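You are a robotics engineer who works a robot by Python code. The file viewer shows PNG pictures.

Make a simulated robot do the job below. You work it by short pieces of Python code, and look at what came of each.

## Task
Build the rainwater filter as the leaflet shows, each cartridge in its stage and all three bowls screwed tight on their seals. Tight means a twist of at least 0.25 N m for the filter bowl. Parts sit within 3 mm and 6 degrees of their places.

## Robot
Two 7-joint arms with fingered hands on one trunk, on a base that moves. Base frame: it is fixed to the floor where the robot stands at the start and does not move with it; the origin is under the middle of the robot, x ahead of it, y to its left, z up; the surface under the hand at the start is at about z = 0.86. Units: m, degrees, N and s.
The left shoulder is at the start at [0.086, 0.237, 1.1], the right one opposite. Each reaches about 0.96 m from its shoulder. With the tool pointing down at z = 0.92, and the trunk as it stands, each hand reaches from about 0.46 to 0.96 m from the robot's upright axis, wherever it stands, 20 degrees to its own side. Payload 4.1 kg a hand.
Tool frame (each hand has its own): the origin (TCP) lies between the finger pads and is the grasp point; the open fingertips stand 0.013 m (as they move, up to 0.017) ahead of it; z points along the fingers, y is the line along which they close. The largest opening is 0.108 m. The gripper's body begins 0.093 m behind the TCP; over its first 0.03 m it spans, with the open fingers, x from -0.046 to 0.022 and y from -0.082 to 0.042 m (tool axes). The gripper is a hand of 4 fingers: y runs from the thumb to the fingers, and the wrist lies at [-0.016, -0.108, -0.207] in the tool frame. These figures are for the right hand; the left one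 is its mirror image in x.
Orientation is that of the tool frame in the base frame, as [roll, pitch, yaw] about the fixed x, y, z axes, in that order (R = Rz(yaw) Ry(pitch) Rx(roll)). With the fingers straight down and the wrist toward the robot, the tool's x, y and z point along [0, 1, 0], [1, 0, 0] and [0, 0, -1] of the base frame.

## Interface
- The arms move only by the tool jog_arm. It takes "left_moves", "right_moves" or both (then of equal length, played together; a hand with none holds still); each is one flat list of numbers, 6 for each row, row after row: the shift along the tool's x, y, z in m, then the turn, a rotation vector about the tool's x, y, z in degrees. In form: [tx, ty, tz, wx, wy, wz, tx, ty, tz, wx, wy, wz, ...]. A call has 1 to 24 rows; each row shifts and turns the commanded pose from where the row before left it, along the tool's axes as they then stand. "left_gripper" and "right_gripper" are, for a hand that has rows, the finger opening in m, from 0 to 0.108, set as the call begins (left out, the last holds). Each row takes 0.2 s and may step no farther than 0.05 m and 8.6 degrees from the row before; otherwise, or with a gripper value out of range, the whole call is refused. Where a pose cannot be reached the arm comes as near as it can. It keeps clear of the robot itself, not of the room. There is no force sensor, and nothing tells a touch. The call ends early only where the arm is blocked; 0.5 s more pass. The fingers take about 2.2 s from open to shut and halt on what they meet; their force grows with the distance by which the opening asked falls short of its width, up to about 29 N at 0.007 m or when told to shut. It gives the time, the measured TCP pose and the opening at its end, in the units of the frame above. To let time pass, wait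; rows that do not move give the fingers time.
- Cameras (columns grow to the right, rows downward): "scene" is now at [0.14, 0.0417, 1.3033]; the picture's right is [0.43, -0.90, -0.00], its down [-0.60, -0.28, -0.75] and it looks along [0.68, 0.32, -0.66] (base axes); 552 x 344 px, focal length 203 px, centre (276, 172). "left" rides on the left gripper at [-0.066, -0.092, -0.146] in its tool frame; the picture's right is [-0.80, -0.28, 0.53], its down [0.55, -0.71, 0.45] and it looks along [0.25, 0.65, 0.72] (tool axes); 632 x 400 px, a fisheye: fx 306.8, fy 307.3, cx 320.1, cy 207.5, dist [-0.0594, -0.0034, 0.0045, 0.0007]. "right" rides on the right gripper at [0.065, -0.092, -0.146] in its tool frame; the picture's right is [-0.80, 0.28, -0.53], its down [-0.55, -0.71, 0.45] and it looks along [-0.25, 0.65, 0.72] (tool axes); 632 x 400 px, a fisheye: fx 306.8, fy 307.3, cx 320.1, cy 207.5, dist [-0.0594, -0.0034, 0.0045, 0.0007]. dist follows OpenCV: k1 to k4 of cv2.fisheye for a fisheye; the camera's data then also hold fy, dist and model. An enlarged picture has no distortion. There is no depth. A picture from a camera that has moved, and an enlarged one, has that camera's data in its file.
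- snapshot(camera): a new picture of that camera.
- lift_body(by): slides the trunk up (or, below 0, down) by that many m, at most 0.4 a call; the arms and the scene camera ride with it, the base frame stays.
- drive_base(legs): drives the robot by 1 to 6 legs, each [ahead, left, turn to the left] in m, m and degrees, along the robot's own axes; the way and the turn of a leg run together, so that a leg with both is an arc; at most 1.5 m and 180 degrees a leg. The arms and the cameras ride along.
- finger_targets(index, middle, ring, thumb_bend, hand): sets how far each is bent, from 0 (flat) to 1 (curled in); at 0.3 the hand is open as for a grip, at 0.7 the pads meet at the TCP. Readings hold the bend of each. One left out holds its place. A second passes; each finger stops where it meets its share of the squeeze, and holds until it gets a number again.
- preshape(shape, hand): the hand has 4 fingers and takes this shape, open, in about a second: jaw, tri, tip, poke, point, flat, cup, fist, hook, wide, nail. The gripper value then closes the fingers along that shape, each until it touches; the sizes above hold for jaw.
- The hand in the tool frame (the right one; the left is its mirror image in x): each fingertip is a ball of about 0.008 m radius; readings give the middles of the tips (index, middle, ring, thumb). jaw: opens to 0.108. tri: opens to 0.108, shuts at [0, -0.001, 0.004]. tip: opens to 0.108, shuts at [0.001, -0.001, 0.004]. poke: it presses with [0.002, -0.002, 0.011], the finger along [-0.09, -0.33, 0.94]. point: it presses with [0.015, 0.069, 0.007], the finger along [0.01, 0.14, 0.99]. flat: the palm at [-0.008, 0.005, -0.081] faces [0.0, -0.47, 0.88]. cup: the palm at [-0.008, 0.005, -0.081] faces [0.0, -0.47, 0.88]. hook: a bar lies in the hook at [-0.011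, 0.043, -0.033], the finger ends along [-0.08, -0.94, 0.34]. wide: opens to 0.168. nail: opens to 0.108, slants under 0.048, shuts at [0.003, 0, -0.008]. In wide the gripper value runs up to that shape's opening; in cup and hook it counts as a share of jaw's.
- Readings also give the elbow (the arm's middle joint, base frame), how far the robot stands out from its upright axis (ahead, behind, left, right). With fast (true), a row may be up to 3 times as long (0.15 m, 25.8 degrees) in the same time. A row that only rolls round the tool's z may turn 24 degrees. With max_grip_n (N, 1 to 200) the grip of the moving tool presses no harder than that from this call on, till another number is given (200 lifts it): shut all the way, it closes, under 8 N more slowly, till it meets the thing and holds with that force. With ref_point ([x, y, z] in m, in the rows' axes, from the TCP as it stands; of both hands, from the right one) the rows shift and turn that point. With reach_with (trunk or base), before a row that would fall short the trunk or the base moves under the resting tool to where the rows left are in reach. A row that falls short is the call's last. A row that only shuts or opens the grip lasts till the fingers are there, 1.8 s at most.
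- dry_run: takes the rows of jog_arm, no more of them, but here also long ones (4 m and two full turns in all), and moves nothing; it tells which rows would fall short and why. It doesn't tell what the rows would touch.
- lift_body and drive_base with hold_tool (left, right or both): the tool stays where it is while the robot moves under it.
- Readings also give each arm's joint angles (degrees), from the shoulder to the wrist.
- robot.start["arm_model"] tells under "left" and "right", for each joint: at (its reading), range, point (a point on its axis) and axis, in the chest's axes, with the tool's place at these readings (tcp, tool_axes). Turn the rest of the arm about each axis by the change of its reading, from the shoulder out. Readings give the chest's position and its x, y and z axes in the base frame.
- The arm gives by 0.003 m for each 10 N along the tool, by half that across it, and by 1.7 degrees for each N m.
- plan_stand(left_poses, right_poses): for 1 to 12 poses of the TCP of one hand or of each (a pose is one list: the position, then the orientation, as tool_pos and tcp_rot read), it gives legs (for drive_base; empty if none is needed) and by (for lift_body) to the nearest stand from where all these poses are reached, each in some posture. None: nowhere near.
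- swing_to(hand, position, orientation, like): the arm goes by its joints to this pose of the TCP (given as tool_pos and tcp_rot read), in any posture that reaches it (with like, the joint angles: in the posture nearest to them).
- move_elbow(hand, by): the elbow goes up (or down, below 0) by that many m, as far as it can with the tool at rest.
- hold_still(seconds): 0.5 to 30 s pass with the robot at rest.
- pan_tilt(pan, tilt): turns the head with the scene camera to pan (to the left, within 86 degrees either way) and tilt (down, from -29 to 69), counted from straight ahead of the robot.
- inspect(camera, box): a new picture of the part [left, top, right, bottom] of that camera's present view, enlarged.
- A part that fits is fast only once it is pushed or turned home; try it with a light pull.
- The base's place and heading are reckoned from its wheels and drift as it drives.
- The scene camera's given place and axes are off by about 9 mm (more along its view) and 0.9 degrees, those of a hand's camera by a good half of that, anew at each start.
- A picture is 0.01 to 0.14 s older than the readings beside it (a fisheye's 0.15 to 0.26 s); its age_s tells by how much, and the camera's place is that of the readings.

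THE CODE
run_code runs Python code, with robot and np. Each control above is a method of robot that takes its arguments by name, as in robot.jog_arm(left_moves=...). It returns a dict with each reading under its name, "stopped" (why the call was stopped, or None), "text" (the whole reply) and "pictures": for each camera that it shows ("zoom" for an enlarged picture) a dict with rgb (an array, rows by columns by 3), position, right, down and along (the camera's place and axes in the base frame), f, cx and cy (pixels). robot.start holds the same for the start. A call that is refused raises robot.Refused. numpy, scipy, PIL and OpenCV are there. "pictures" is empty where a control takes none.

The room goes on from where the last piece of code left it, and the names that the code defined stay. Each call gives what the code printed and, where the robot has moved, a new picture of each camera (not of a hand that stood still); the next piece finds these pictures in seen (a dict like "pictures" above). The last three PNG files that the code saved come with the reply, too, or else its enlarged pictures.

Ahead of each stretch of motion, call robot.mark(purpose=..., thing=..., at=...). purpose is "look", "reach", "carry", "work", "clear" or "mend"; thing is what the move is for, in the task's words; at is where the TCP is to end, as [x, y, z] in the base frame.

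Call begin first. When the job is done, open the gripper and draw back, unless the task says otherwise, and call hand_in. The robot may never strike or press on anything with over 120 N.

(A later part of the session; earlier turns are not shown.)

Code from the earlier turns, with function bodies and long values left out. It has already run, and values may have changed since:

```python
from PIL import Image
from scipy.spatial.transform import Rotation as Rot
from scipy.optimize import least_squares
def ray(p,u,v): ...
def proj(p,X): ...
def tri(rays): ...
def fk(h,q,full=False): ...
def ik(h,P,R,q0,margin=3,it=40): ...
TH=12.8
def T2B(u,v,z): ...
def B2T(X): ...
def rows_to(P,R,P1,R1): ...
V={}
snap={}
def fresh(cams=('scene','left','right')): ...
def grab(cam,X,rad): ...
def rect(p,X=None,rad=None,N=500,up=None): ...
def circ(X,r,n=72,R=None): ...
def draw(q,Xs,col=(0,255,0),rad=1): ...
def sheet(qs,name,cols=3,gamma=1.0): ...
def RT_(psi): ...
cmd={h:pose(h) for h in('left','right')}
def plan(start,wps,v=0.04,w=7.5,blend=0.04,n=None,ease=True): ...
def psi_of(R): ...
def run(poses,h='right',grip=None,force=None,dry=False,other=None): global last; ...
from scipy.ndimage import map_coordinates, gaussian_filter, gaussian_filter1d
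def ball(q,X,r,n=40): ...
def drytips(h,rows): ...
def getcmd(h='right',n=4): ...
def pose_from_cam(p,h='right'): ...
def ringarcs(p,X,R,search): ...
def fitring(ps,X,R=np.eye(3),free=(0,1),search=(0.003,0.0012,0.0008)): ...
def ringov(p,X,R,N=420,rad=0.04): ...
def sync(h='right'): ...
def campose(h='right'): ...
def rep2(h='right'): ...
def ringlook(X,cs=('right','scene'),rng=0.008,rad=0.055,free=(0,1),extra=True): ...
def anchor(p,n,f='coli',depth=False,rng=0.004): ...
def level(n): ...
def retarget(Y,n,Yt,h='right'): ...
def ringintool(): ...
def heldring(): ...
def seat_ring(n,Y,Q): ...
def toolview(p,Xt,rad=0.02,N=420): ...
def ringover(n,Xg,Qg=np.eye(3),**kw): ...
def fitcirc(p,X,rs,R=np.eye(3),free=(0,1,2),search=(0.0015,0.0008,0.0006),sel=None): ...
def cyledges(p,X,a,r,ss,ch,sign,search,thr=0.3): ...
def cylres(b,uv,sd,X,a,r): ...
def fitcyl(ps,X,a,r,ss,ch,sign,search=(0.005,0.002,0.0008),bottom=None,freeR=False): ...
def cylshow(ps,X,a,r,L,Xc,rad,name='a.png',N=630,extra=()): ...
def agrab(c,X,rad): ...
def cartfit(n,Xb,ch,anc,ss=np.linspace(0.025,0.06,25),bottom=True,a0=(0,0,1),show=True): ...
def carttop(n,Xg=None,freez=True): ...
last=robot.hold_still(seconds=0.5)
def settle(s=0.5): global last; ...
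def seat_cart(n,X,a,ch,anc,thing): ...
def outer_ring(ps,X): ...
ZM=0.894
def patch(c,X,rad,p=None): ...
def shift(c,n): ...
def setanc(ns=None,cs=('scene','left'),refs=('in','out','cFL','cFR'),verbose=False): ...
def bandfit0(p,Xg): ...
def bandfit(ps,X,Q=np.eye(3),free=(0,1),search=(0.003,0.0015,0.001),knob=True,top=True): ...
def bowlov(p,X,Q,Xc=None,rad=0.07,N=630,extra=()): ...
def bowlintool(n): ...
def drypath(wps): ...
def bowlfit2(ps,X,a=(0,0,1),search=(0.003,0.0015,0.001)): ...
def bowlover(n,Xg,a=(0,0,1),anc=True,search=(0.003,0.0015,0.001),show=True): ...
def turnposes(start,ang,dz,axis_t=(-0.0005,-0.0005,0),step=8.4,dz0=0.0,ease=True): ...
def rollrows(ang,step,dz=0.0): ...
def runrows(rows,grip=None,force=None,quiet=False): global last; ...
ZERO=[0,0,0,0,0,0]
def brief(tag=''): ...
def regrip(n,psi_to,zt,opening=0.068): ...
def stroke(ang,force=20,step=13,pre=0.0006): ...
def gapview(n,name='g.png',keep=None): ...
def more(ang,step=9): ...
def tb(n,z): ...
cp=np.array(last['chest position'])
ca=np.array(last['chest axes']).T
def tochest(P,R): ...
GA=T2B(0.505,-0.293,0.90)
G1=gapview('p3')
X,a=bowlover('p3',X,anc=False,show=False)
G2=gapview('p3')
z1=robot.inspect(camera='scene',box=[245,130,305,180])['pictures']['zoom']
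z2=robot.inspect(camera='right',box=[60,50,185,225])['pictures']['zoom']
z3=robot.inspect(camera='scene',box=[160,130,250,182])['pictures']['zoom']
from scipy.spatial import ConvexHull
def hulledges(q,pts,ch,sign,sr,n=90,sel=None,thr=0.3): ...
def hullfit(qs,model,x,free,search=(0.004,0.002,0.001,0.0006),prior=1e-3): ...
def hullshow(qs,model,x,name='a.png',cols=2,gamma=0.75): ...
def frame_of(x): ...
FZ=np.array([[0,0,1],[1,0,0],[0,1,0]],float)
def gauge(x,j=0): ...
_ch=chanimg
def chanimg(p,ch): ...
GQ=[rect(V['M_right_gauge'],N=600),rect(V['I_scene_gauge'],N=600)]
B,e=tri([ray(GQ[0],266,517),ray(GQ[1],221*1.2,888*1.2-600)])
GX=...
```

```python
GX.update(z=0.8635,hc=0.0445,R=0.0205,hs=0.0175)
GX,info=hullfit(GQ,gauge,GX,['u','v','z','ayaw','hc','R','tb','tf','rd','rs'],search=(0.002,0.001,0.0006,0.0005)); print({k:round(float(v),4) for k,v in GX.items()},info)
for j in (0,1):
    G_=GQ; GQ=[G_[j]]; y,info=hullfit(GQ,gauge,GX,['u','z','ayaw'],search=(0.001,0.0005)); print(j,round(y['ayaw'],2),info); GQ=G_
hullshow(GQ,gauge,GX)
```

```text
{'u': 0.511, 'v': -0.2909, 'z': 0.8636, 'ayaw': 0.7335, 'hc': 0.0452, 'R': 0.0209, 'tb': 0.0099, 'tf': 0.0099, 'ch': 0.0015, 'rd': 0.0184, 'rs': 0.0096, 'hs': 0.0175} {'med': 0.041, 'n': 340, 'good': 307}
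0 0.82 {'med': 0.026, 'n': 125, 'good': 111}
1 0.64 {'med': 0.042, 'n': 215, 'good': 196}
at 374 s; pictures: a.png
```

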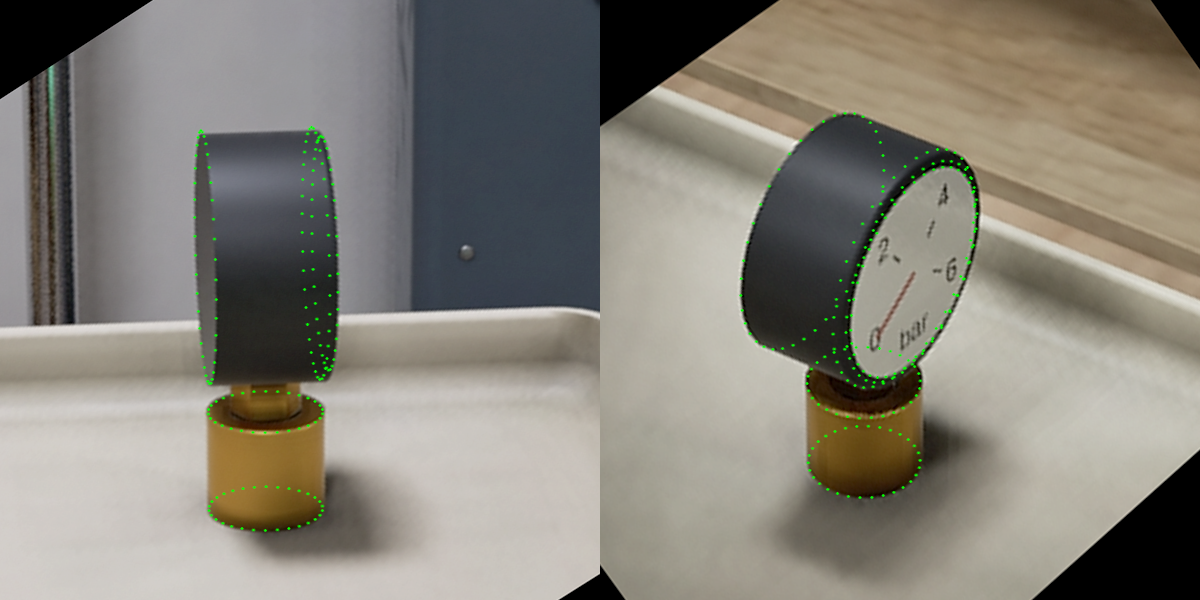

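```python
SQ=[rect(V[k],N=600) for k in('I_right_spout','J_right_spout','I_scene_spout')]+[rect(V['H_right_spout'],N=600)]
k=1.2
top_,e1=tri([ray(SQ[0],197*k,249*k),ray(SQ[1],(697-500)*k,251*k),ray(SQ[2],(1205-1000)*k,282*k),ray(SQ[3],228*6/7,424*6/7)])
noz,e2=tri([ray(SQ[0],345*k,232*k),ray(SQ[1],(853-500)*k,209*k),ray(SQ[2],(1316-1000)*k,152*k),ray(SQ[3],513*6/7,144*6/7)])
print(B2T(top_),e1,B2T(noz),e2)
d=B2T(noz-top_); print(d,np.degrees(np.arctan2(-d[1],-d[0])))
```

```text
[ 0.7614 -0.2879  0.8967] [0.0009, 0.0006, 0.0007, 0.0008] [ 0.7135 -0.2883  0.9584] [0.0005, 0.0007, 0.0002, 0.0004]
[-0.0479 -0.0004  0.0617] 0.44473528829829084
at 374 s; pictures: none, as the robot has not moved
```

```python
def spout(x,j=0):
    O,Rm=frame_of(x); W=lambda L:O+L@Rm.T; loc=lambda P:(P-O)@Rm
    sl=np.r_[circ([0,0,0],x['rs'],90),circ([0,0,x['hs']-0.002],x['rs'],90)]
    ri=np.r_[circ([0,0,x['hs']],x['rt'],60),circ([0,0,x['H']-0.016],x['rt'],60)]
    ho=np.r_[circ([0.013,0,x['H']],x['rt'],60,FZ),circ([0.031,0,x['H']],x['rt'],60,FZ)]
    n=np.array([0.42,0,-0.91]); Q=np.c_[[0,1,0],np.cross(n,[0,1,0]),n]; E=np.array([x['nx'],0,x['nz']])
    no=np.r_[circ(E,x['rt'],60,Q),circ(E-n*0.009,x['rt'],60,Q)]
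    q=SQ[j]
    def side(a):
        def f(P,nr):
            t=proj(q,P+Rm@a*0.002)[0]-proj(q,P)[0]; return abs(nr@t)/np.linalg.norm(t)<0.15
        return f
    return [(W(sl),'lum',0,lambda P,n:loc(P)[2]<x['hs']-0.003),(W(ri),'lum',0,side(np.array([0,0,1.]))),(W(ho),'lum',0,side(np.array([1.,0,0]))),(W(no),'lum',0,lambda P,nr:(loc(P)-E)@n>-0.008)]
SX=dict(u=0.7614,v=-0.2879,z=0.8636,ayaw=0.6,rs=0.0118,hs=0.033,rt=0.005,H=0.1125,nx=0.0479,nz=0.0948)
hullshow(SQ,spout,SX)
```

```text
at 374 s; pictures: a.png
```

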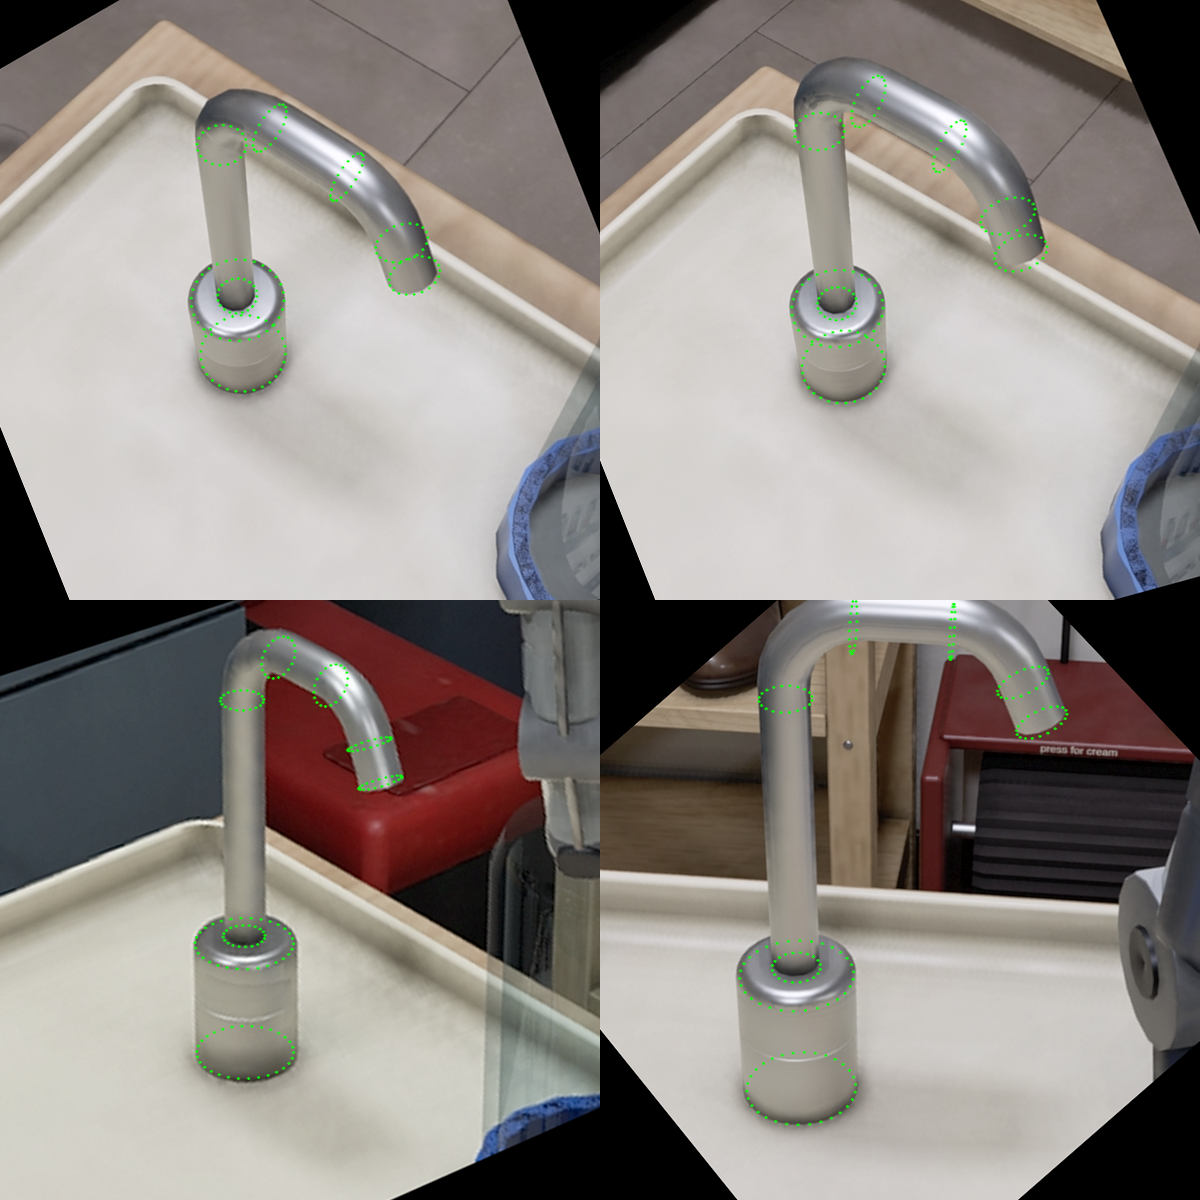

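```python
SX.update(rt=0.0047,H=0.1135)
SX,info=hullfit(SQ,spout,SX,['u','v','z','ayaw','rs','rt','H','nx','nz'],search=(0.001,0.0007,0.0005)); print({k:round(float(v),4) for k,v in SX.items()},info)
def RTl(psi,t): return RT_(psi)@Rot.from_euler('y',t,degrees=True).as_matrix()
q0=np.array(last['right_joint angles'])
def follow(wps,q=None,start=None):
    q=q0.copy() if q is None else q; c=cmd['right'] if start is None else start; out=[]
    for w in wps:
        for p in plan(c,[w],v=0.04): q,e=ik('right',*tochest(*p),q,it=60)
        c=w; pts=fk('right',q,True)[2]; out.append((q.round(0),round(e,1),B2T(ca@pts[3]+cp).round(2),B2T(ca@pts[5]+cp).round(2)))
    return out
S0=T2B(SX['u'],SX['v'],SX['z']+0.022)
for psi,t in((0,40),(10,40),(0,50),(-10,50),(20,35)):
    R_=RTl(psi,t); wps=[(tb('p3',1.06),cmd['right'][1]),(S0-R_[:,2]*0.07,R_),(S0,R_),(S0+[0,0,0.08],R_),(tb('out',0.95),R_),(tb('out',0.916),R_)]
    print(psi,t); drypath(wps); o=follow(wps); print(o[2]); print(o[5])
```

```text
{'u': 0.7617, 'v': -0.2883, 'z': 0.8636, 'ayaw': 0.3531, 'rs': 0.0124, 'hs': 0.033, 'rt': 0.0048, 'H': 0.114, 'nx': 0.0481, 'nz': 0.0953} {'med': 0.17, 'n': 850, 'good': 580}
0 40
right hand would fall short: row 2, 3, 4, 5 (row 2: joint 7 at its end (1 is at the shoulder); short by 0.069 m and 11.0 degrees; another posture of the arm reaches the last pose; with reach_with the robot looks for a place from which the rows are in reach)

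(array([  27.,   64.,  -19.,   56.,  -81.,   53., -169.]), np.float64(152.1), array([ 0.25, -0.37,  1.03]), array([ 0.58, -0.43,  1.02]))
(array([  31.,   33.,  -33.,  137., -147.,   82.,  -97.]), np.float64(0.0), array([ 0.31, -0.22,  0.9 ]), array([0.35, 0.07, 1.06]))
10 40
right hand would fall short: row 2, 3, 4, 5 (row 2: joint 7 at its end (1 is at the shoulder); short by 0.1 m and 17.0 degrees; another posture of the arm reaches the last pose; with reach_with the robot looks for a place from which the rows are in reach)

(array([  27.,   59.,   -9.,   59.,  -91.,   63., -169.]), np.float64(160.8), array([ 0.26, -0.35,  1.01]), array([ 0.58, -0.41,  1.04]))
(array([  27.,   32.,  -28.,  132., -137.,   77., -114.]), np.float64(0.0), array([ 0.3 , -0.21,  0.89]), array([0.38, 0.06, 1.06]))
0 50
right hand would fall short: row 2, 3, 4, 5 (row 2: joint 7 at its end (1 is at the shoulder); short by 0.077 m and 13.0 degrees; another posture of the arm reaches the last pose; with reach_with the robot looks for a place from which the rows are in reach)

(array([  24.,   56.,   -7.,   52.,  -82.,   60., -169.]), np.float64(171.8), array([ 0.25, -0.34,  0.99]), array([ 0.56, -0.44,  0.98]))
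(array([  22.,   34.,  -29.,  136., -145.,   69., -100.]), np.float64(0.0), array([ 0.26, -0.23,  0.88]), array([0.35, 0.05, 1.04]))
-10 50
right hand would fall short: row 2, 3, 4, 5 (row 2: joint 7 at its end (1 is at the shoulder); short by 0.045 m and 7.0 degrees; another posture of the arm reaches the last pose; with reach_with the robot looks for a place from which the rows are in reach)

(array([  26.,   47.,   11.,   55., -101.,   63., -169.]), np.float64(102.2), array([ 0.27, -0.31,  0.96]), array([ 0.58, -0.42,  1.01]))
(array([  12.,   19.,  -22.,  141., -158.,   81., -107.]), np.float64(0.0), array([ 0.2 , -0.15,  0.81]), array([0.33, 0.07, 1.04]))
20 35
right hand would fall short: row 2, 3, 4, 5 (row 2: joint 7 at its end (1 is at the shoulder); short by 0.116 m and 22.0 degrees; another posture of the arm reaches the last pose; with reach_with the robot looks for a place from which the rows are in reach)

(array([  29.,   70.,  -27.,   63.,  -80.,   55., -169.]), np.float64(223.1), array([ 0.24, -0.38,  1.06]), array([ 0.57, -0.41,  1.05]))
(array([  34.,   36.,  -33.,  128., -128.,   73., -121.]), np.float64(0.0), array([ 0.33, -0.23,  0.93]), array([0.4 , 0.06, 1.08]))
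at 374 s; pictures: scene
```

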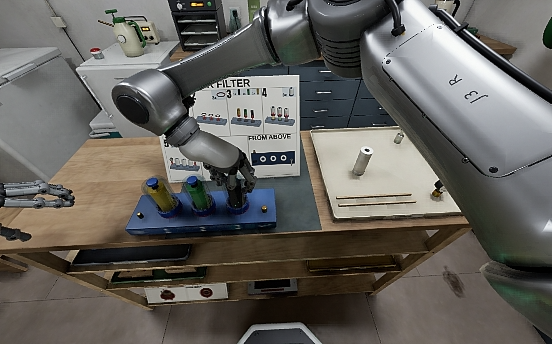

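```python
def okpath(wps):
    rows=[];c=cmd['right']
    for P_,R_ in wps: rows+=list(rows_to(c[0],c[1],P_,R_)); c=(P_,R_)
    return robot.dry_run(right_moves=[float(x) for x in rows])['text'].split('right fingertips')[0].strip()[:150]
def clear_(psi,t,hg=0.023):
    R_=RTl(psi,t); O,Rm=frame_of(SX); G=O+[0,0,hg]
    pts=np.array([[0,0,0.1],[0.013,0,0.114],[0.031,0,0.114],[0.042,0,0.107],[0.048,0,0.095]])
    return (((O+pts@Rm.T)-G)@R_*1000).round(0)
for psi,t in((-25,40),(-30,45),(-35,50),(-45,50),(-45,55),(-55,60),(-70,65),(-90,65)):
    R_=RTl(psi,t); wps=[(tb('p3',1.06),cmd['right'][1]),(S0-R_[:,2]*0.07,R_),(S0,R_),(S0+[0,0,0.08],R_),(tb('out',0.95),R_),(tb('out',0.916),R_)]
    print(psi,t,okpath(wps),'nozzle',clear_(psi,t)[-1]); o=follow(wps); print('   ',o[2]); print('   ',o[5])
```

```text
-25 40 every row is in reach nozzle [ 31. -43. -68.]
    (array([  37.,   70.,  -44.,   62.,  -66.,   31., -167.]), np.float64(0.1), array([ 0.27, -0.37,  1.08]), array([ 0.6 , -0.37,  1.03]))
    (array([ 121.,   15., -118.,  139., -145.,   80.,   27.]), np.float64(0.0), array([0.45, 0.06, 1.36]), array([0.3 , 0.13, 1.06]))
-30 45 right hand would fall short: row 5, 6 (row 5: joint 4 at its end (1 is at the shoulder); short by 0.12 m and 0.0 degrees; another posture of the arm r nozzle [ 34. -41. -68.]
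    (array([  38.,   73.,  -53.,   66.,  -55.,   21., -166.]), np.float64(0.1), array([ 0.26, -0.38,  1.09]), array([ 0.59, -0.37,  1.02]))
    (array([ 134.,   -3., -127.,  138., -144.,   77.,   56.]), np.float64(0.0), array([0.37, 0.19, 1.37]), array([0.29, 0.14, 1.05]))
-35 50 right hand would fall short: row 5, 6 (row 5: joint 4 at its end (1 is at the shoulder); short by 0.168 m and 0.0 degrees; another posture of the arm  nozzle [ 37. -39. -68.]
    (array([  89.,   72., -133.,   67., -115.,  -19.,  -61.]), np.float64(0.2), array([ 0.35, -0.33,  1.25]), array([ 0.58, -0.36,  1.01]))
    (array([ 145.,  -20., -130.,  136., -140.,   72.,   80.]), np.float64(0.0), array([0.29, 0.28, 1.34]), array([0.28, 0.14, 1.04]))
-45 50 every row is in reach nozzle [ 33. -34. -72.]
    (array([  75.,   79., -100.,   81., -155.,    9.,  -32.]), np.float64(0.2), array([ 0.31, -0.36,  1.22]), array([ 0.57, -0.33,  1.01]))
    (array([ 133.,   -7., -123.,  132., -128.,   80.,   62.]), np.float64(0.0), array([0.37, 0.21, 1.35]), array([0.27, 0.18, 1.04]))
-45 55 every row is in reach nozzle [ 39. -34. -69.]
    (array([  64.,   80.,  -86.,   82., -161.,    9.,  -28.]), np.float64(0.1), array([ 0.29, -0.38,  1.19]), array([ 0.56, -0.34,  0.99]))
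    (array([ 139.,  -17., -126.,  132., -128.,   78.,   76.]), np.float64(0.0), array([0.32, 0.26, 1.34]), array([0.26, 0.17, 1.02]))
-55 60 right hand would fall short: row 5 (row 5: joint 5 at its end (1 is at the shoulder); short by 0.326 m and 0.0 degrees; another posture of the arm rea nozzle [ 43. -27. -70.]
    (array([  41.,   78.,  -55.,   87., -161.,   23.,  -35.]), np.float64(0.1), array([ 0.26, -0.39,  1.12]), array([ 0.55, -0.31,  0.98]))
    (array([ 110.,    1., -113.,  129., -131.,  111.,   55.]), np.float64(0.0), array([0.45, 0.13, 1.26]), array([0.25, 0.2 , 1.01]))
-70 65 right hand would fall short: row 2, 5, 6 (row 2: joint 5 at its end (1 is at the shoulder); short by 0.065 m and 7.0 degrees; another posture of the a nozzle [ 46. -16. -71.]
    (array([  27.,    2.,   52.,   91., -161.,   49., -143.]), np.float64(3.4), array([ 0.29, -0.07,  0.83]), array([ 0.54, -0.26,  0.96]))
    (array([ 112.,   -6., -113.,  118., -116.,  112.,   65.]), np.float64(0.0), array([0.43, 0.17, 1.25]), array([0.24, 0.25, 0.99]))
-90 65 every row is in reach nozzle [ 45.   0. -74.]
    (array([  94.,   57., -132.,   91., -158.,   66.,   34.]), np.float64(0.2), array([ 0.42, -0.25,  1.25]), array([ 0.57, -0.18,  0.96]))
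    (array([ 112.,   -9., -112.,  104.,  -99.,  111.,   67.]), np.float64(0.0), array([0.42, 0.19, 1.24]), array([0.27, 0.33, 0.99]))
at 374 s; pictures: scene
```

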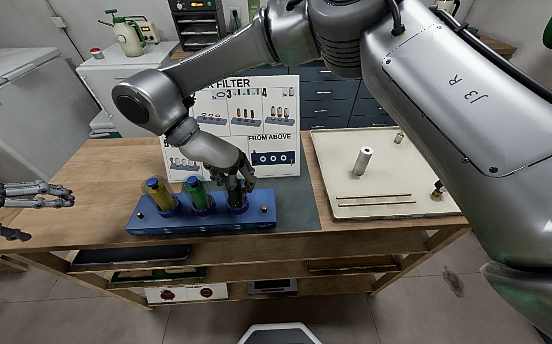

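```python
O,Rm=frame_of(SX); GL=np.array([0.0165,0,SX['H']+0.0035]); SG=O+Rm@GL; RS=RT_(-89.5); print(B2T(SG))
R1=cmd['right'][1]
wps=[(tb('p3',1.058),R1),(T2B(0.54,0.08,1.06),RT_(-102)),(SG+[0,0,0.07],RS),(SG+[0,0,0.035],RS)]
ps_=plan(cmd['right'],wps,v=0.04,blend=0.03)
print(len(ps_)); print(np.array([np.r_[B2T(p[0]),psi_of(p[1])] for p in ps_]).round(3))
OG=tb('out',ZM)+Rm@GL
w2=wps+[(SG,RS),(SG+[0,0,0.07],RS),(T2B(0.52,0.05,1.07),RS),(OG+[0,0,0.05],RS),(OG,RS)]
print(okpath(w2)); o=follow(w2); print(o[4]); print(o[-1])
```

```text
[ 0.7452 -0.2884  0.9812]
21
[[   0.48     0.289    1.006 -108.   ]
 [   0.481    0.287    1.042 -108.   ]
 [   0.487    0.266    1.058 -107.345]
 [   0.497    0.229    1.059 -106.297]
 [   0.508    0.193    1.059 -105.249]
 [   0.518    0.157    1.059 -104.201]
 [   0.529    0.12     1.06  -103.153]
 [   0.54     0.084    1.06  -102.106]
 [   0.557    0.05     1.059 -100.99 ]
 [   0.575    0.017    1.058  -99.866]
 [   0.593   -0.016    1.058  -98.743]
 [   0.612   -0.049    1.057  -97.619]
 [   0.63    -0.082    1.056  -96.496]
 [   0.649   -0.115    1.055  -95.372]
 [   0.667   -0.148    1.055  -94.249]
 [   0.686   -0.182    1.054  -93.125]
 [   0.704   -0.215    1.053  -92.002]
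 [   0.723   -0.248    1.052  -90.878]
 [   0.739   -0.277    1.048  -89.755]
 [   0.745   -0.288    1.029  -89.5  ]
 [   0.745   -0.288    1.016  -89.5  ]]
every row is in reach
(array([  97.,   59., -110.,   55.,  -96.,   84.,  -77.]), np.float64(0.0), array([ 0.42, -0.25,  1.28]), array([ 0.73, -0.18,  1.19]))
(array([117.,  21., -98.,  97., -65., 101.,  -2.]), np.float64(0.1), array([0.46, 0.02, 1.35]), array([0.43, 0.33, 1.22]))
at 374 s; pictures: scene
```

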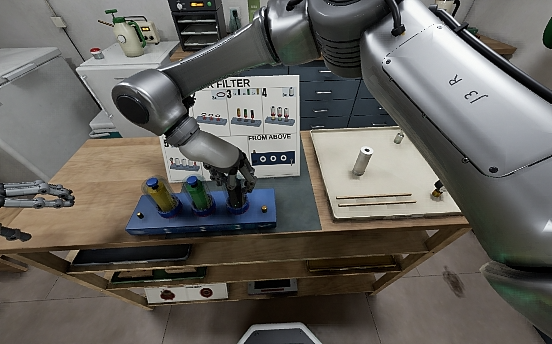

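```python
robot.mark(purpose='clear',thing='third bowl',at=[float(x) for x in tb('p3',1.04)])
run([cmd['right']],grip=0.064,force=200)
robot.mark(purpose='reach',thing='spout',at=[float(x) for x in SG])
run(ps_); settle(); fresh()
SP=O+Rm@[0.015,0,0.06]
V['N_right_spout']=grab('right',SP,0.075); V['N_scene_spout']=grab('scene',SP,0.075)
SQ=[rect(V['N_right_spout'],N=640),rect(V['N_scene_spout'],N=640)]
hullshow(SQ,spout,SX)
```

```text
right T [0.4809 0.291  0.9885] psi -108.30 meas-cmd mm [0.61 2.32 1.57] deg [-0.19  0.06 -0.3 ] w 0.0646 stop None t 375.2
   q [113.5, 10.0, -100.6, 74.1, -57.0, 104.3, 4.7] bend [0.46, 0.46, 0.96, 0.46] tips [[0.01, 0.0399, 0.0048], [-0.0096, 0.0401, 0.0038], [-0.0276, -0.0071, -0.0615], [-0.0033, -0.0394, 0.0037]]
right T [ 0.7427 -0.2901  1.0181] psi -89.80 meas-cmd mm [-2.48 -1.69  1.91] deg [-0.   0.2 -0.3] w 0.0642 stop None t 379.9
   q [103.8, 59.4, -117.7, 56.3, -90.6, 84.4, -77.9] bend [0.46, 0.46, 0.95, 0.46] tips [[0.01, 0.0399, 0.0048], [-0.0096, 0.0401, 0.0038], [-0.0269, -0.0085, -0.0602], [-0.0033, -0.0394, 0.0037]]
at 380 s; pictures: scene, right, a.png
```

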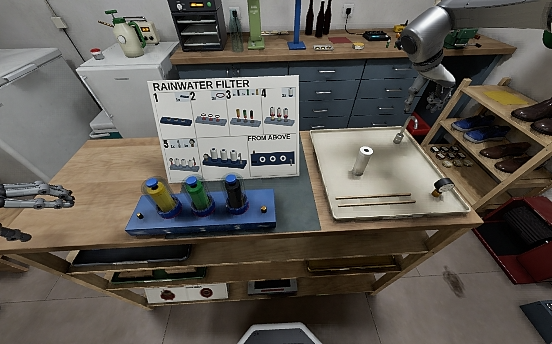

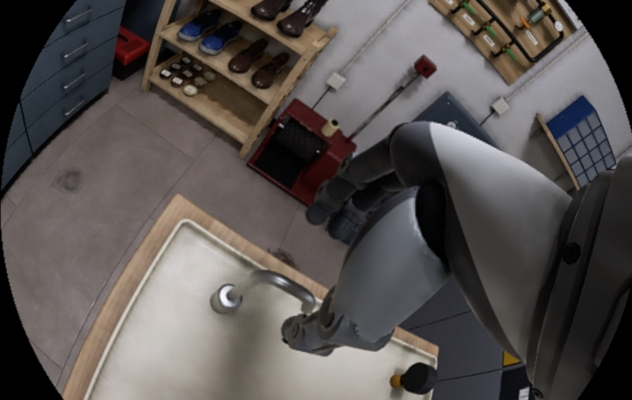

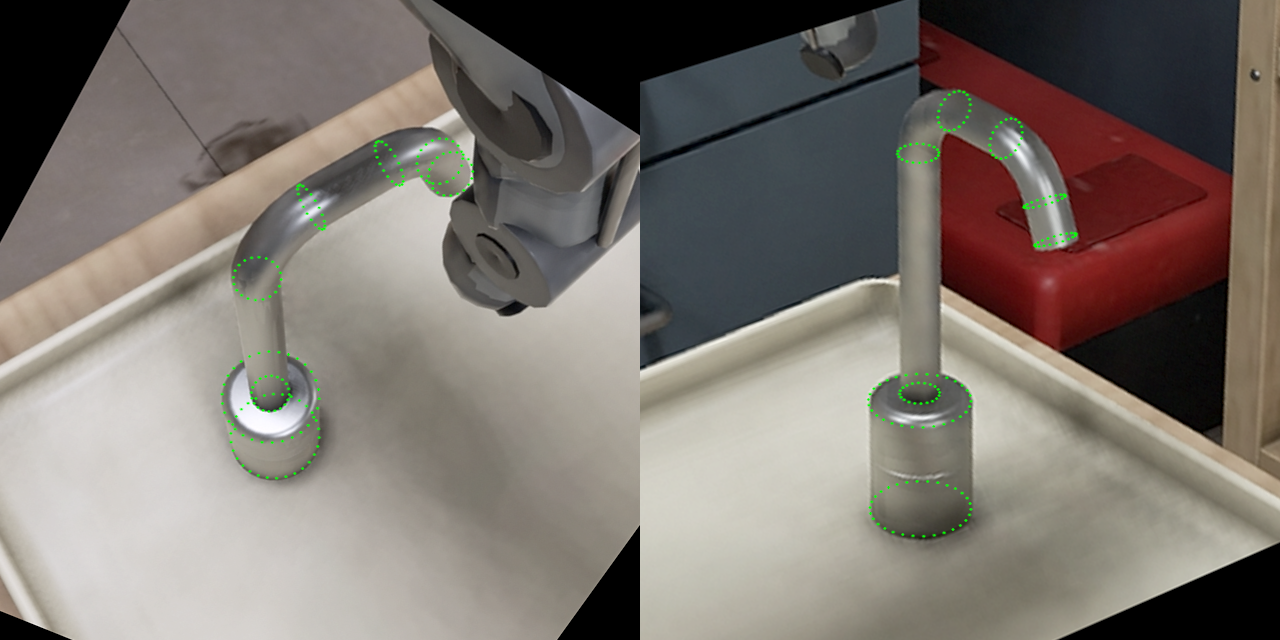

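```python
V['N_right_gauge']=grab('right',T2B(0.511,-0.291,0.897),0.05)
def spoutintool(x,free=('u','v','z','ayaw'),show=True,search=(0.002,0.001,0.0006)):
    global SQ
    snap['right']=robot.snapshot(camera='right')['pictures']['right']; P,R=pose_from_cam(snap['right'])
    O,Rm=frame_of(x); SQ=[rect(grab('right',O+Rm@[0.015,0,0.07],0.06),N=700)]
    y,info=hullfit(SQ,spout,x,list(free),search=search,prior=0.3); O,Rm=frame_of(y)
    t=R.T@(O+Rm@GL-P); print({k:round(float(y[k]),4) for k in free},info,'grip point in tool',(t*1000).round(1))
    if show: hullshow(SQ,spout,y,cols=1)
    return t,y
t,y=spoutintool(SX)
t,y=spoutintool(SX,free=('u','v','ayaw'))
```

```text
{'u': 0.7625, 'v': -0.287, 'z': 0.8665, 'ayaw': 1.2419} {'med': 0.079, 'n': 200, 'good': 149} grip point in tool [ 2.5 -0.3 32.7]
{'u': 0.7618, 'v': -0.2887, 'ayaw': -0.332} {'med': 0.223, 'n': 216, 'good': 123} grip point in tool [ 1.8  1.  35.6]
at 380 s; pictures: a.png
```

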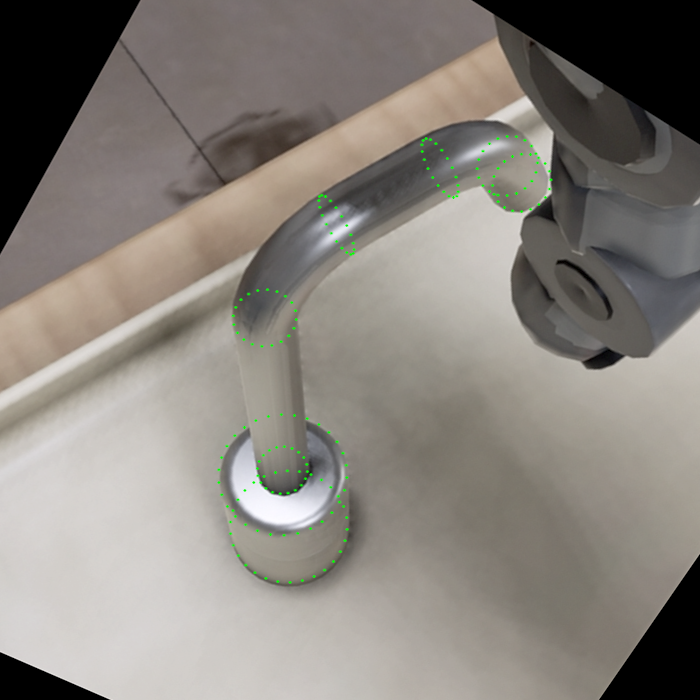

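```python
P,R=cmd['right']
run(plan(cmd['right'],[(P+R@np.array([0.0014,0.0004,0.0340]),R)],v=0.014),grip=0.028); settle()
t,y=spoutintool(SX,show=False); t2,y2=spoutintool(SX,free=('u','v','ayaw'),show=False)
def tipsview(Xc,rad=0.035,cams=('right','scene'),model=None,x=None,name='a.png'):
    fresh(); P,R=pose_from_cam(snap['right']); qs=[]
    for c in cams:
        q=rect(grab(c,Xc,rad),N=640)
        for k in (0,1,3): draw(q,ball(q,P+R@np.array(last['right_fingertips'][k]),0.008),(255,255,0))
        if model: 
            for pt in model(x,0): draw(q,pt[0][::3])
        qs.append(q)
    sheet(qs,name,2,gamma=0.75)
tipsview(SG,0.04,model=spout,x=SX)
```

```text
right T [ 0.7432 -0.2905  0.9821] psi -89.80 meas-cmd mm [-3.36 -1.73 -0.09] deg [-0.   0.1 -0.3] w 0.032 stop None t 381.6
   q [100.6, 58.5, -117.5, 56.2, -91.2, 81.8, -76.0] bend [0.61, 0.6, 0.95, 0.58] tips [[0.0093, 0.0207, 0.0039], [-0.0099, 0.0206, 0.0038], [-0.0269, -0.0085, -0.0602], [-0.0008, -0.0217, 0.0017]]
{'u': 0.7618, 'v': -0.288, 'z': 0.8638, 'ayaw': 3.6965} {'med': 0.147, 'n': 178, 'good': 137} grip point in tool [ 0.9 -1.  -0.3]
{'u': 0.7618, 'v': -0.288, 'ayaw': 4.062} {'med': 0.162, 'n': 172, 'good': 123} grip point in tool [ 0.9 -0.9 -0.1]
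at 382 s; pictures: scene, right, a.png
```

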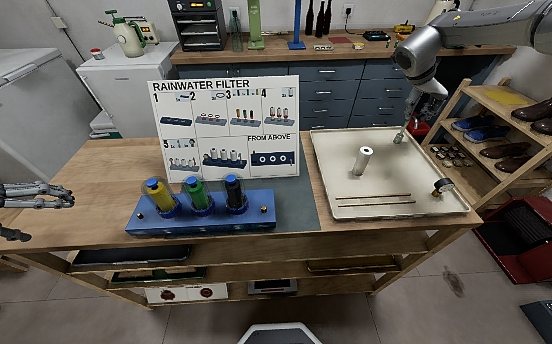

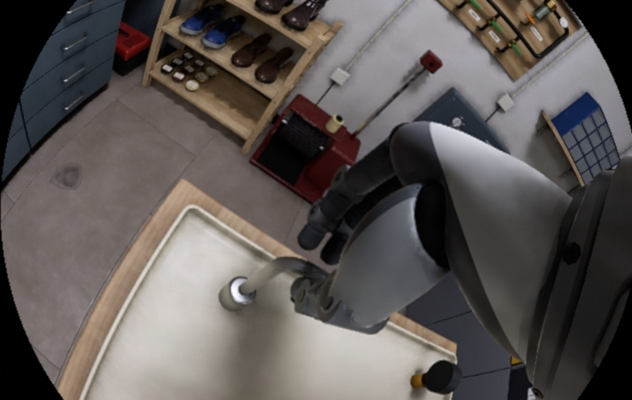

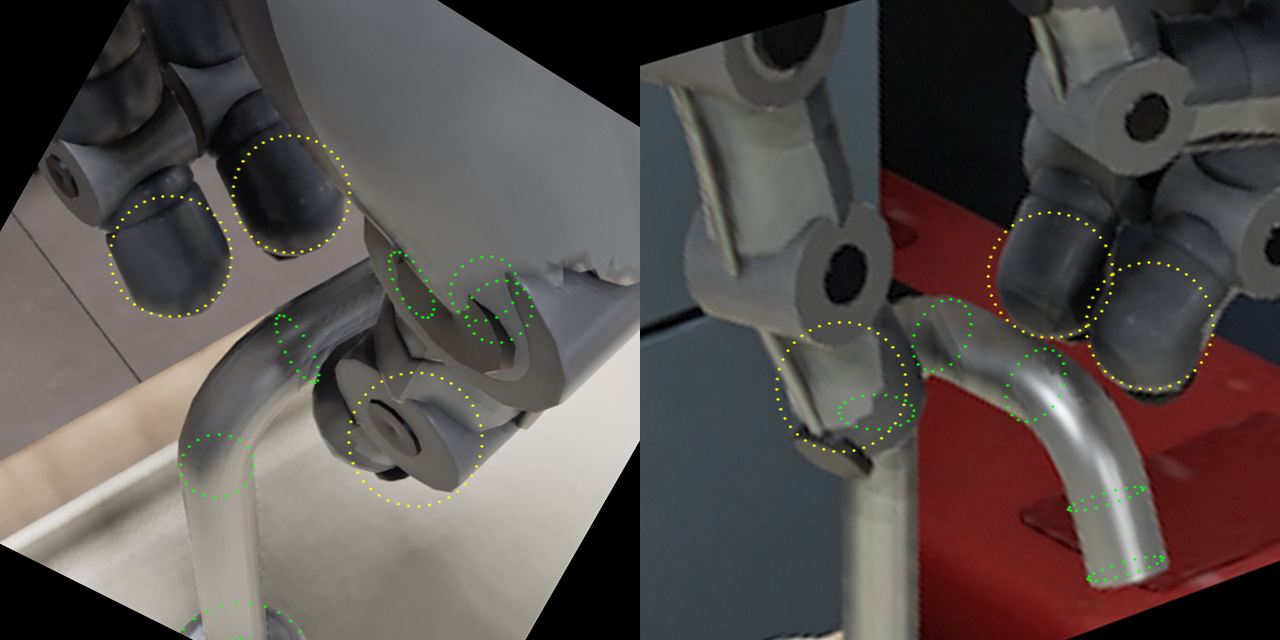

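```python
runrows([ZERO],grip=0.0,force=7); runrows([ZERO],grip=0.0,force=20); settle()
print(last['right_fingertips'])
fresh(); SQ=[rect(grab('right',SP,0.075),N=640),rect(grab('scene',SP,0.075),N=640)]
SX.update(atu=0.,atv=0.)
hullshow(SQ,spout,SX,'b.png')
tipsview(SG,0.04,model=spout,x=SX)
```

```text
right T [ 0.7431 -0.2908  0.9825] psi -89.80 meas-cmd mm [-3.43 -2.02  0.31] deg [-0.   0.1 -0.3] w 0.0044 stop None t 383.4
   q [100.6, 58.5, -117.5, 56.2, -91.2, 81.8, -76.0] bend [0.69, 0.7, 0.95, 0.66] tips [[0.0096, 0.0076, 0.0051], [-0.0097, 0.0076, 0.0043], [-0.0269, -0.0085, -0.0602], [0.0004, -0.0153, 0.0039]]
right T [ 0.7432 -0.2906  0.9821] psi -89.80 meas-cmd mm [-3.38 -1.83 -0.09] deg [-0.   0.1 -0.3] w 0.0022 stop None t 384.1
   q [100.6, 58.5, -117.6, 56.2, -91.2, 81.8, -76.0] bend [0.7, 0.69, 1.0, 0.67] tips [[0.0081, 0.0084, 0.0038], [-0.0059, 0.0081, 0.0044], [-0.0268, -0.0073, -0.0671], [0.0003, -0.0129, 0.0031]]
[[0.0101, 0.0096, 0.0038], [-0.0119, 0.0077, 0.0038], [-0.0269, -0.0046, -0.0711], [0.0003, -0.0129, 0.0031]]
at 385 s; pictures: scene, right, b.png, a.png
```

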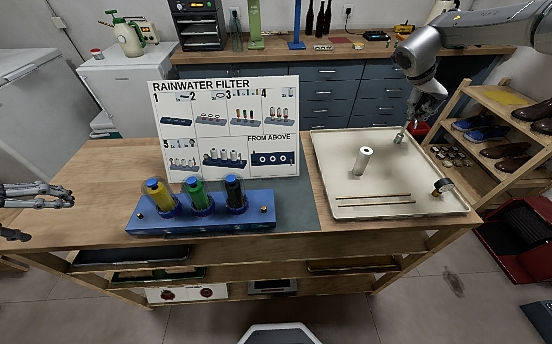

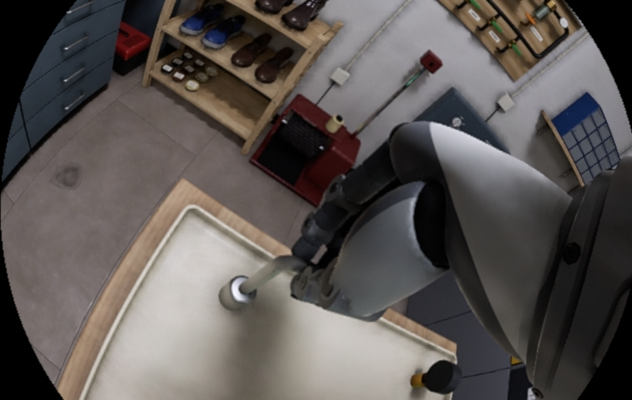

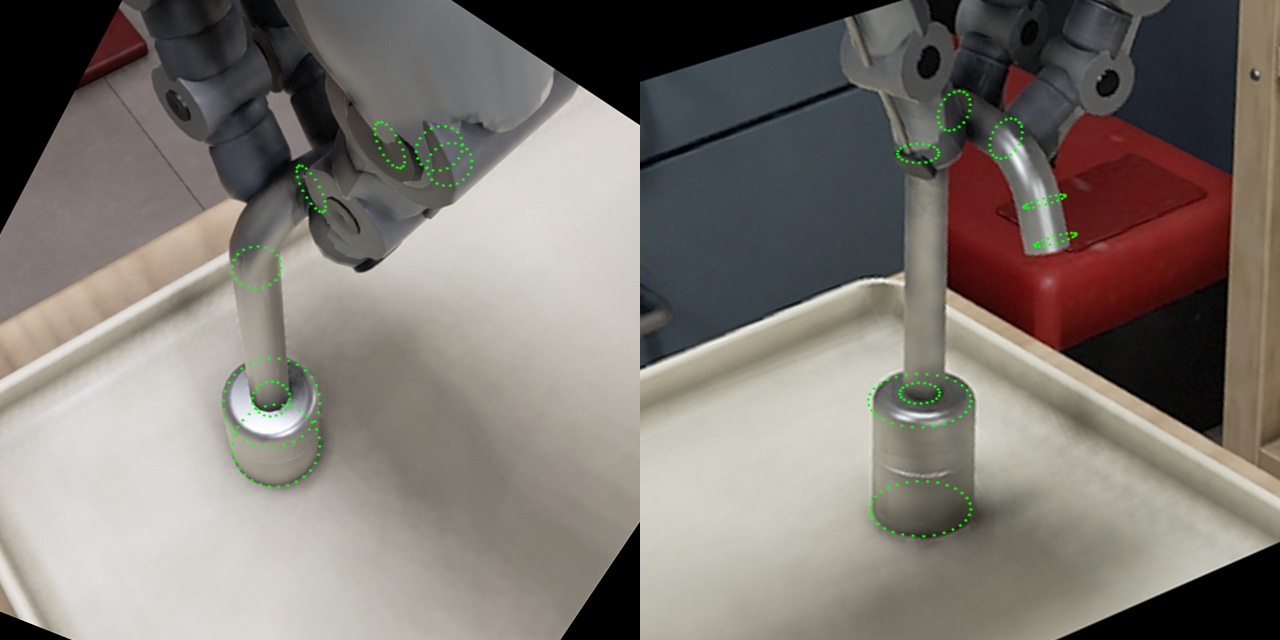

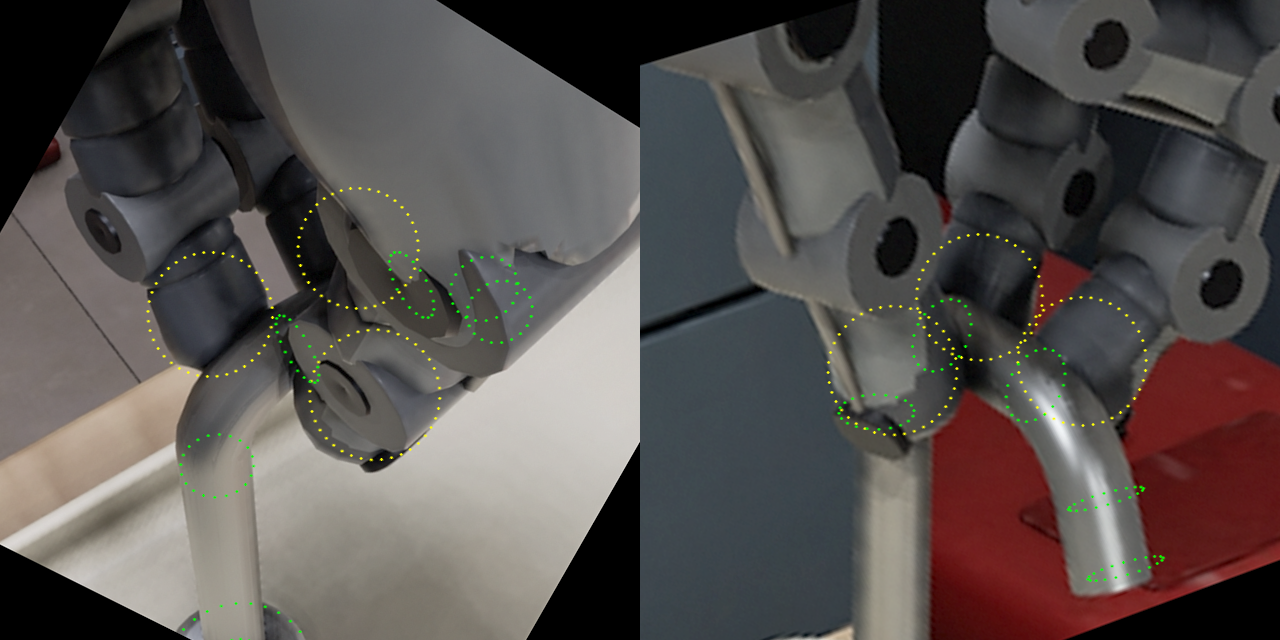

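```python
robot.mark(purpose='carry',thing='spout',at=[float(x) for x in OG])
P,R=cmd['right']
run(plan(cmd['right'],[(P+[0,0,0.016],R)],v=0.008,n=3)); settle(); print(last['right_fingertips'],last['right_grip_width'])
def partfit(model,x,cams,Xc,rad,free,search=(0.003,0.0015,0.0008,0.0005),anch=False,name='a.png',N=640,prior=0.05):
    global SQ,GQ
    fresh(); qs=[rect((agrab if anch and c!='right' else grab)(c,Xc,rad),N=N) for c in cams]; SQ=GQ=qs
    y,info=hullfit(qs,model,x,list(free),search=search,prior=prior); print({k:round(float(y[k]),4) for k in free},info)
    hullshow(qs,model,y,name,cols=min(len(qs),3)); return y
P6=('u','v','z','ayaw','atu','atv')
y=dict(SX); y.update(z=SX['z']+0.016,ayaw=-4.,v=SX['v']-0.001)
SY=partfit(spout,y,('right','scene'),SP+[0,0,0.016],0.075,P6)
```

```text
right T [ 0.7434 -0.2902  0.998 ] psi -89.80 meas-cmd mm [-3.2  -1.46 -0.19] deg [ 0.1  0.1 -0.3] w 0.003 stop None t 385.7
   q [101.9, 59.1, -117.3, 56.3, -91.1, 83.0, -76.9] bend [0.7, 0.7, 1.0, 0.68] tips [[0.0083, 0.0085, 0.0043], [-0.0115, 0.0065, 0.0053], [-0.0269, -0.0046, -0.0711], [0.0003, -0.0129, 0.0031]]
[[0.0086, 0.0095, 0.004], [-0.0144, 0.005, 0.0034], [-0.0269, -0.0046, -0.0711], [0.0003, -0.0129, 0.0031]] 0.0028
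{'u': 0.7616, 'v': -0.2887, 'z': 0.8778, 'ayaw': -5.5778, 'atu': 0.0558, 'atv': -1.7695} {'med': 0.119, 'n': 420, 'good': 341}
at 386 s; pictures: scene, right, a.png
```

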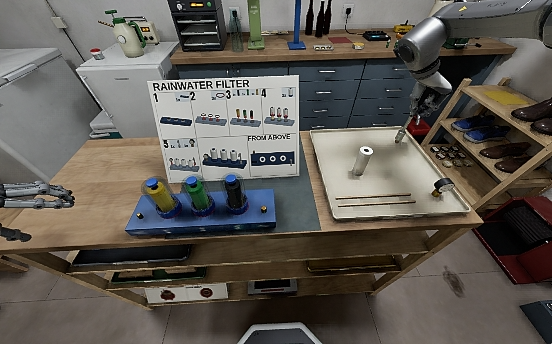

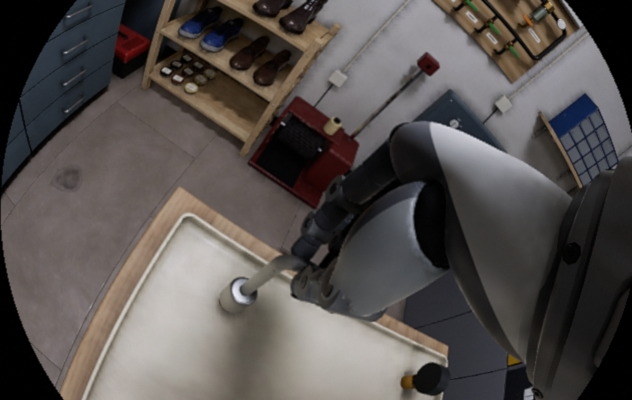

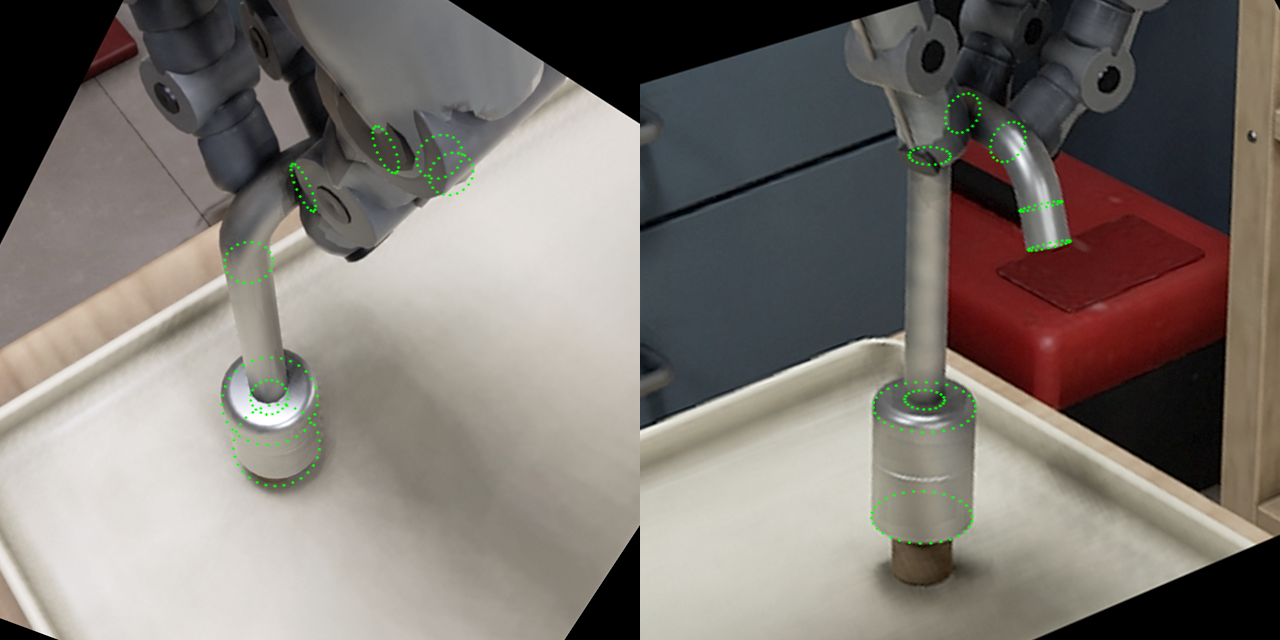

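```python
for k in range(2):
    settle(0.8); print(last['right_fingertips'],last['right_grip_width'],last['right_bend'])
    SY=partfit(spout,SY,('right','scene'),SP+[0,0,0.016],0.075,P6,search=(0.0015,0.0008,0.0005),name='b.png')
tipsview(SG+[0,0,0.016],0.03)
```

```text
[[0.0087, 0.007, 0.0045], [-0.0071, 0.0063, 0.0033], [-0.0269, -0.0046, -0.0711], [0.0004, -0.0129, 0.0031]] 0.0022 [0.7, 0.7, 1.0, 0.67]
{'u': 0.7611, 'v': -0.2902, 'z': 0.8786, 'ayaw': -3.8211, 'atu': 0.2123, 'atv': -0.8411} {'med': 0.178, 'n': 396, 'good': 282}
[[0.0091, 0.0082, 0.0042], [-0.0055, 0.0064, 0.0035], [-0.0269, -0.0046, -0.0711], [0.0004, -0.0129, 0.0031]] 0.0014 [0.7, 0.7, 1.0, 0.67]
{'u': 0.7614, 'v': -0.2902, 'z': 0.8803, 'ayaw': -4.4191, 'atu': 0.6726, 'atv': -0.1131} {'med': 0.099, 'n': 336, 'good': 266}
at 388 s; pictures: scene, b.png, a.png
```

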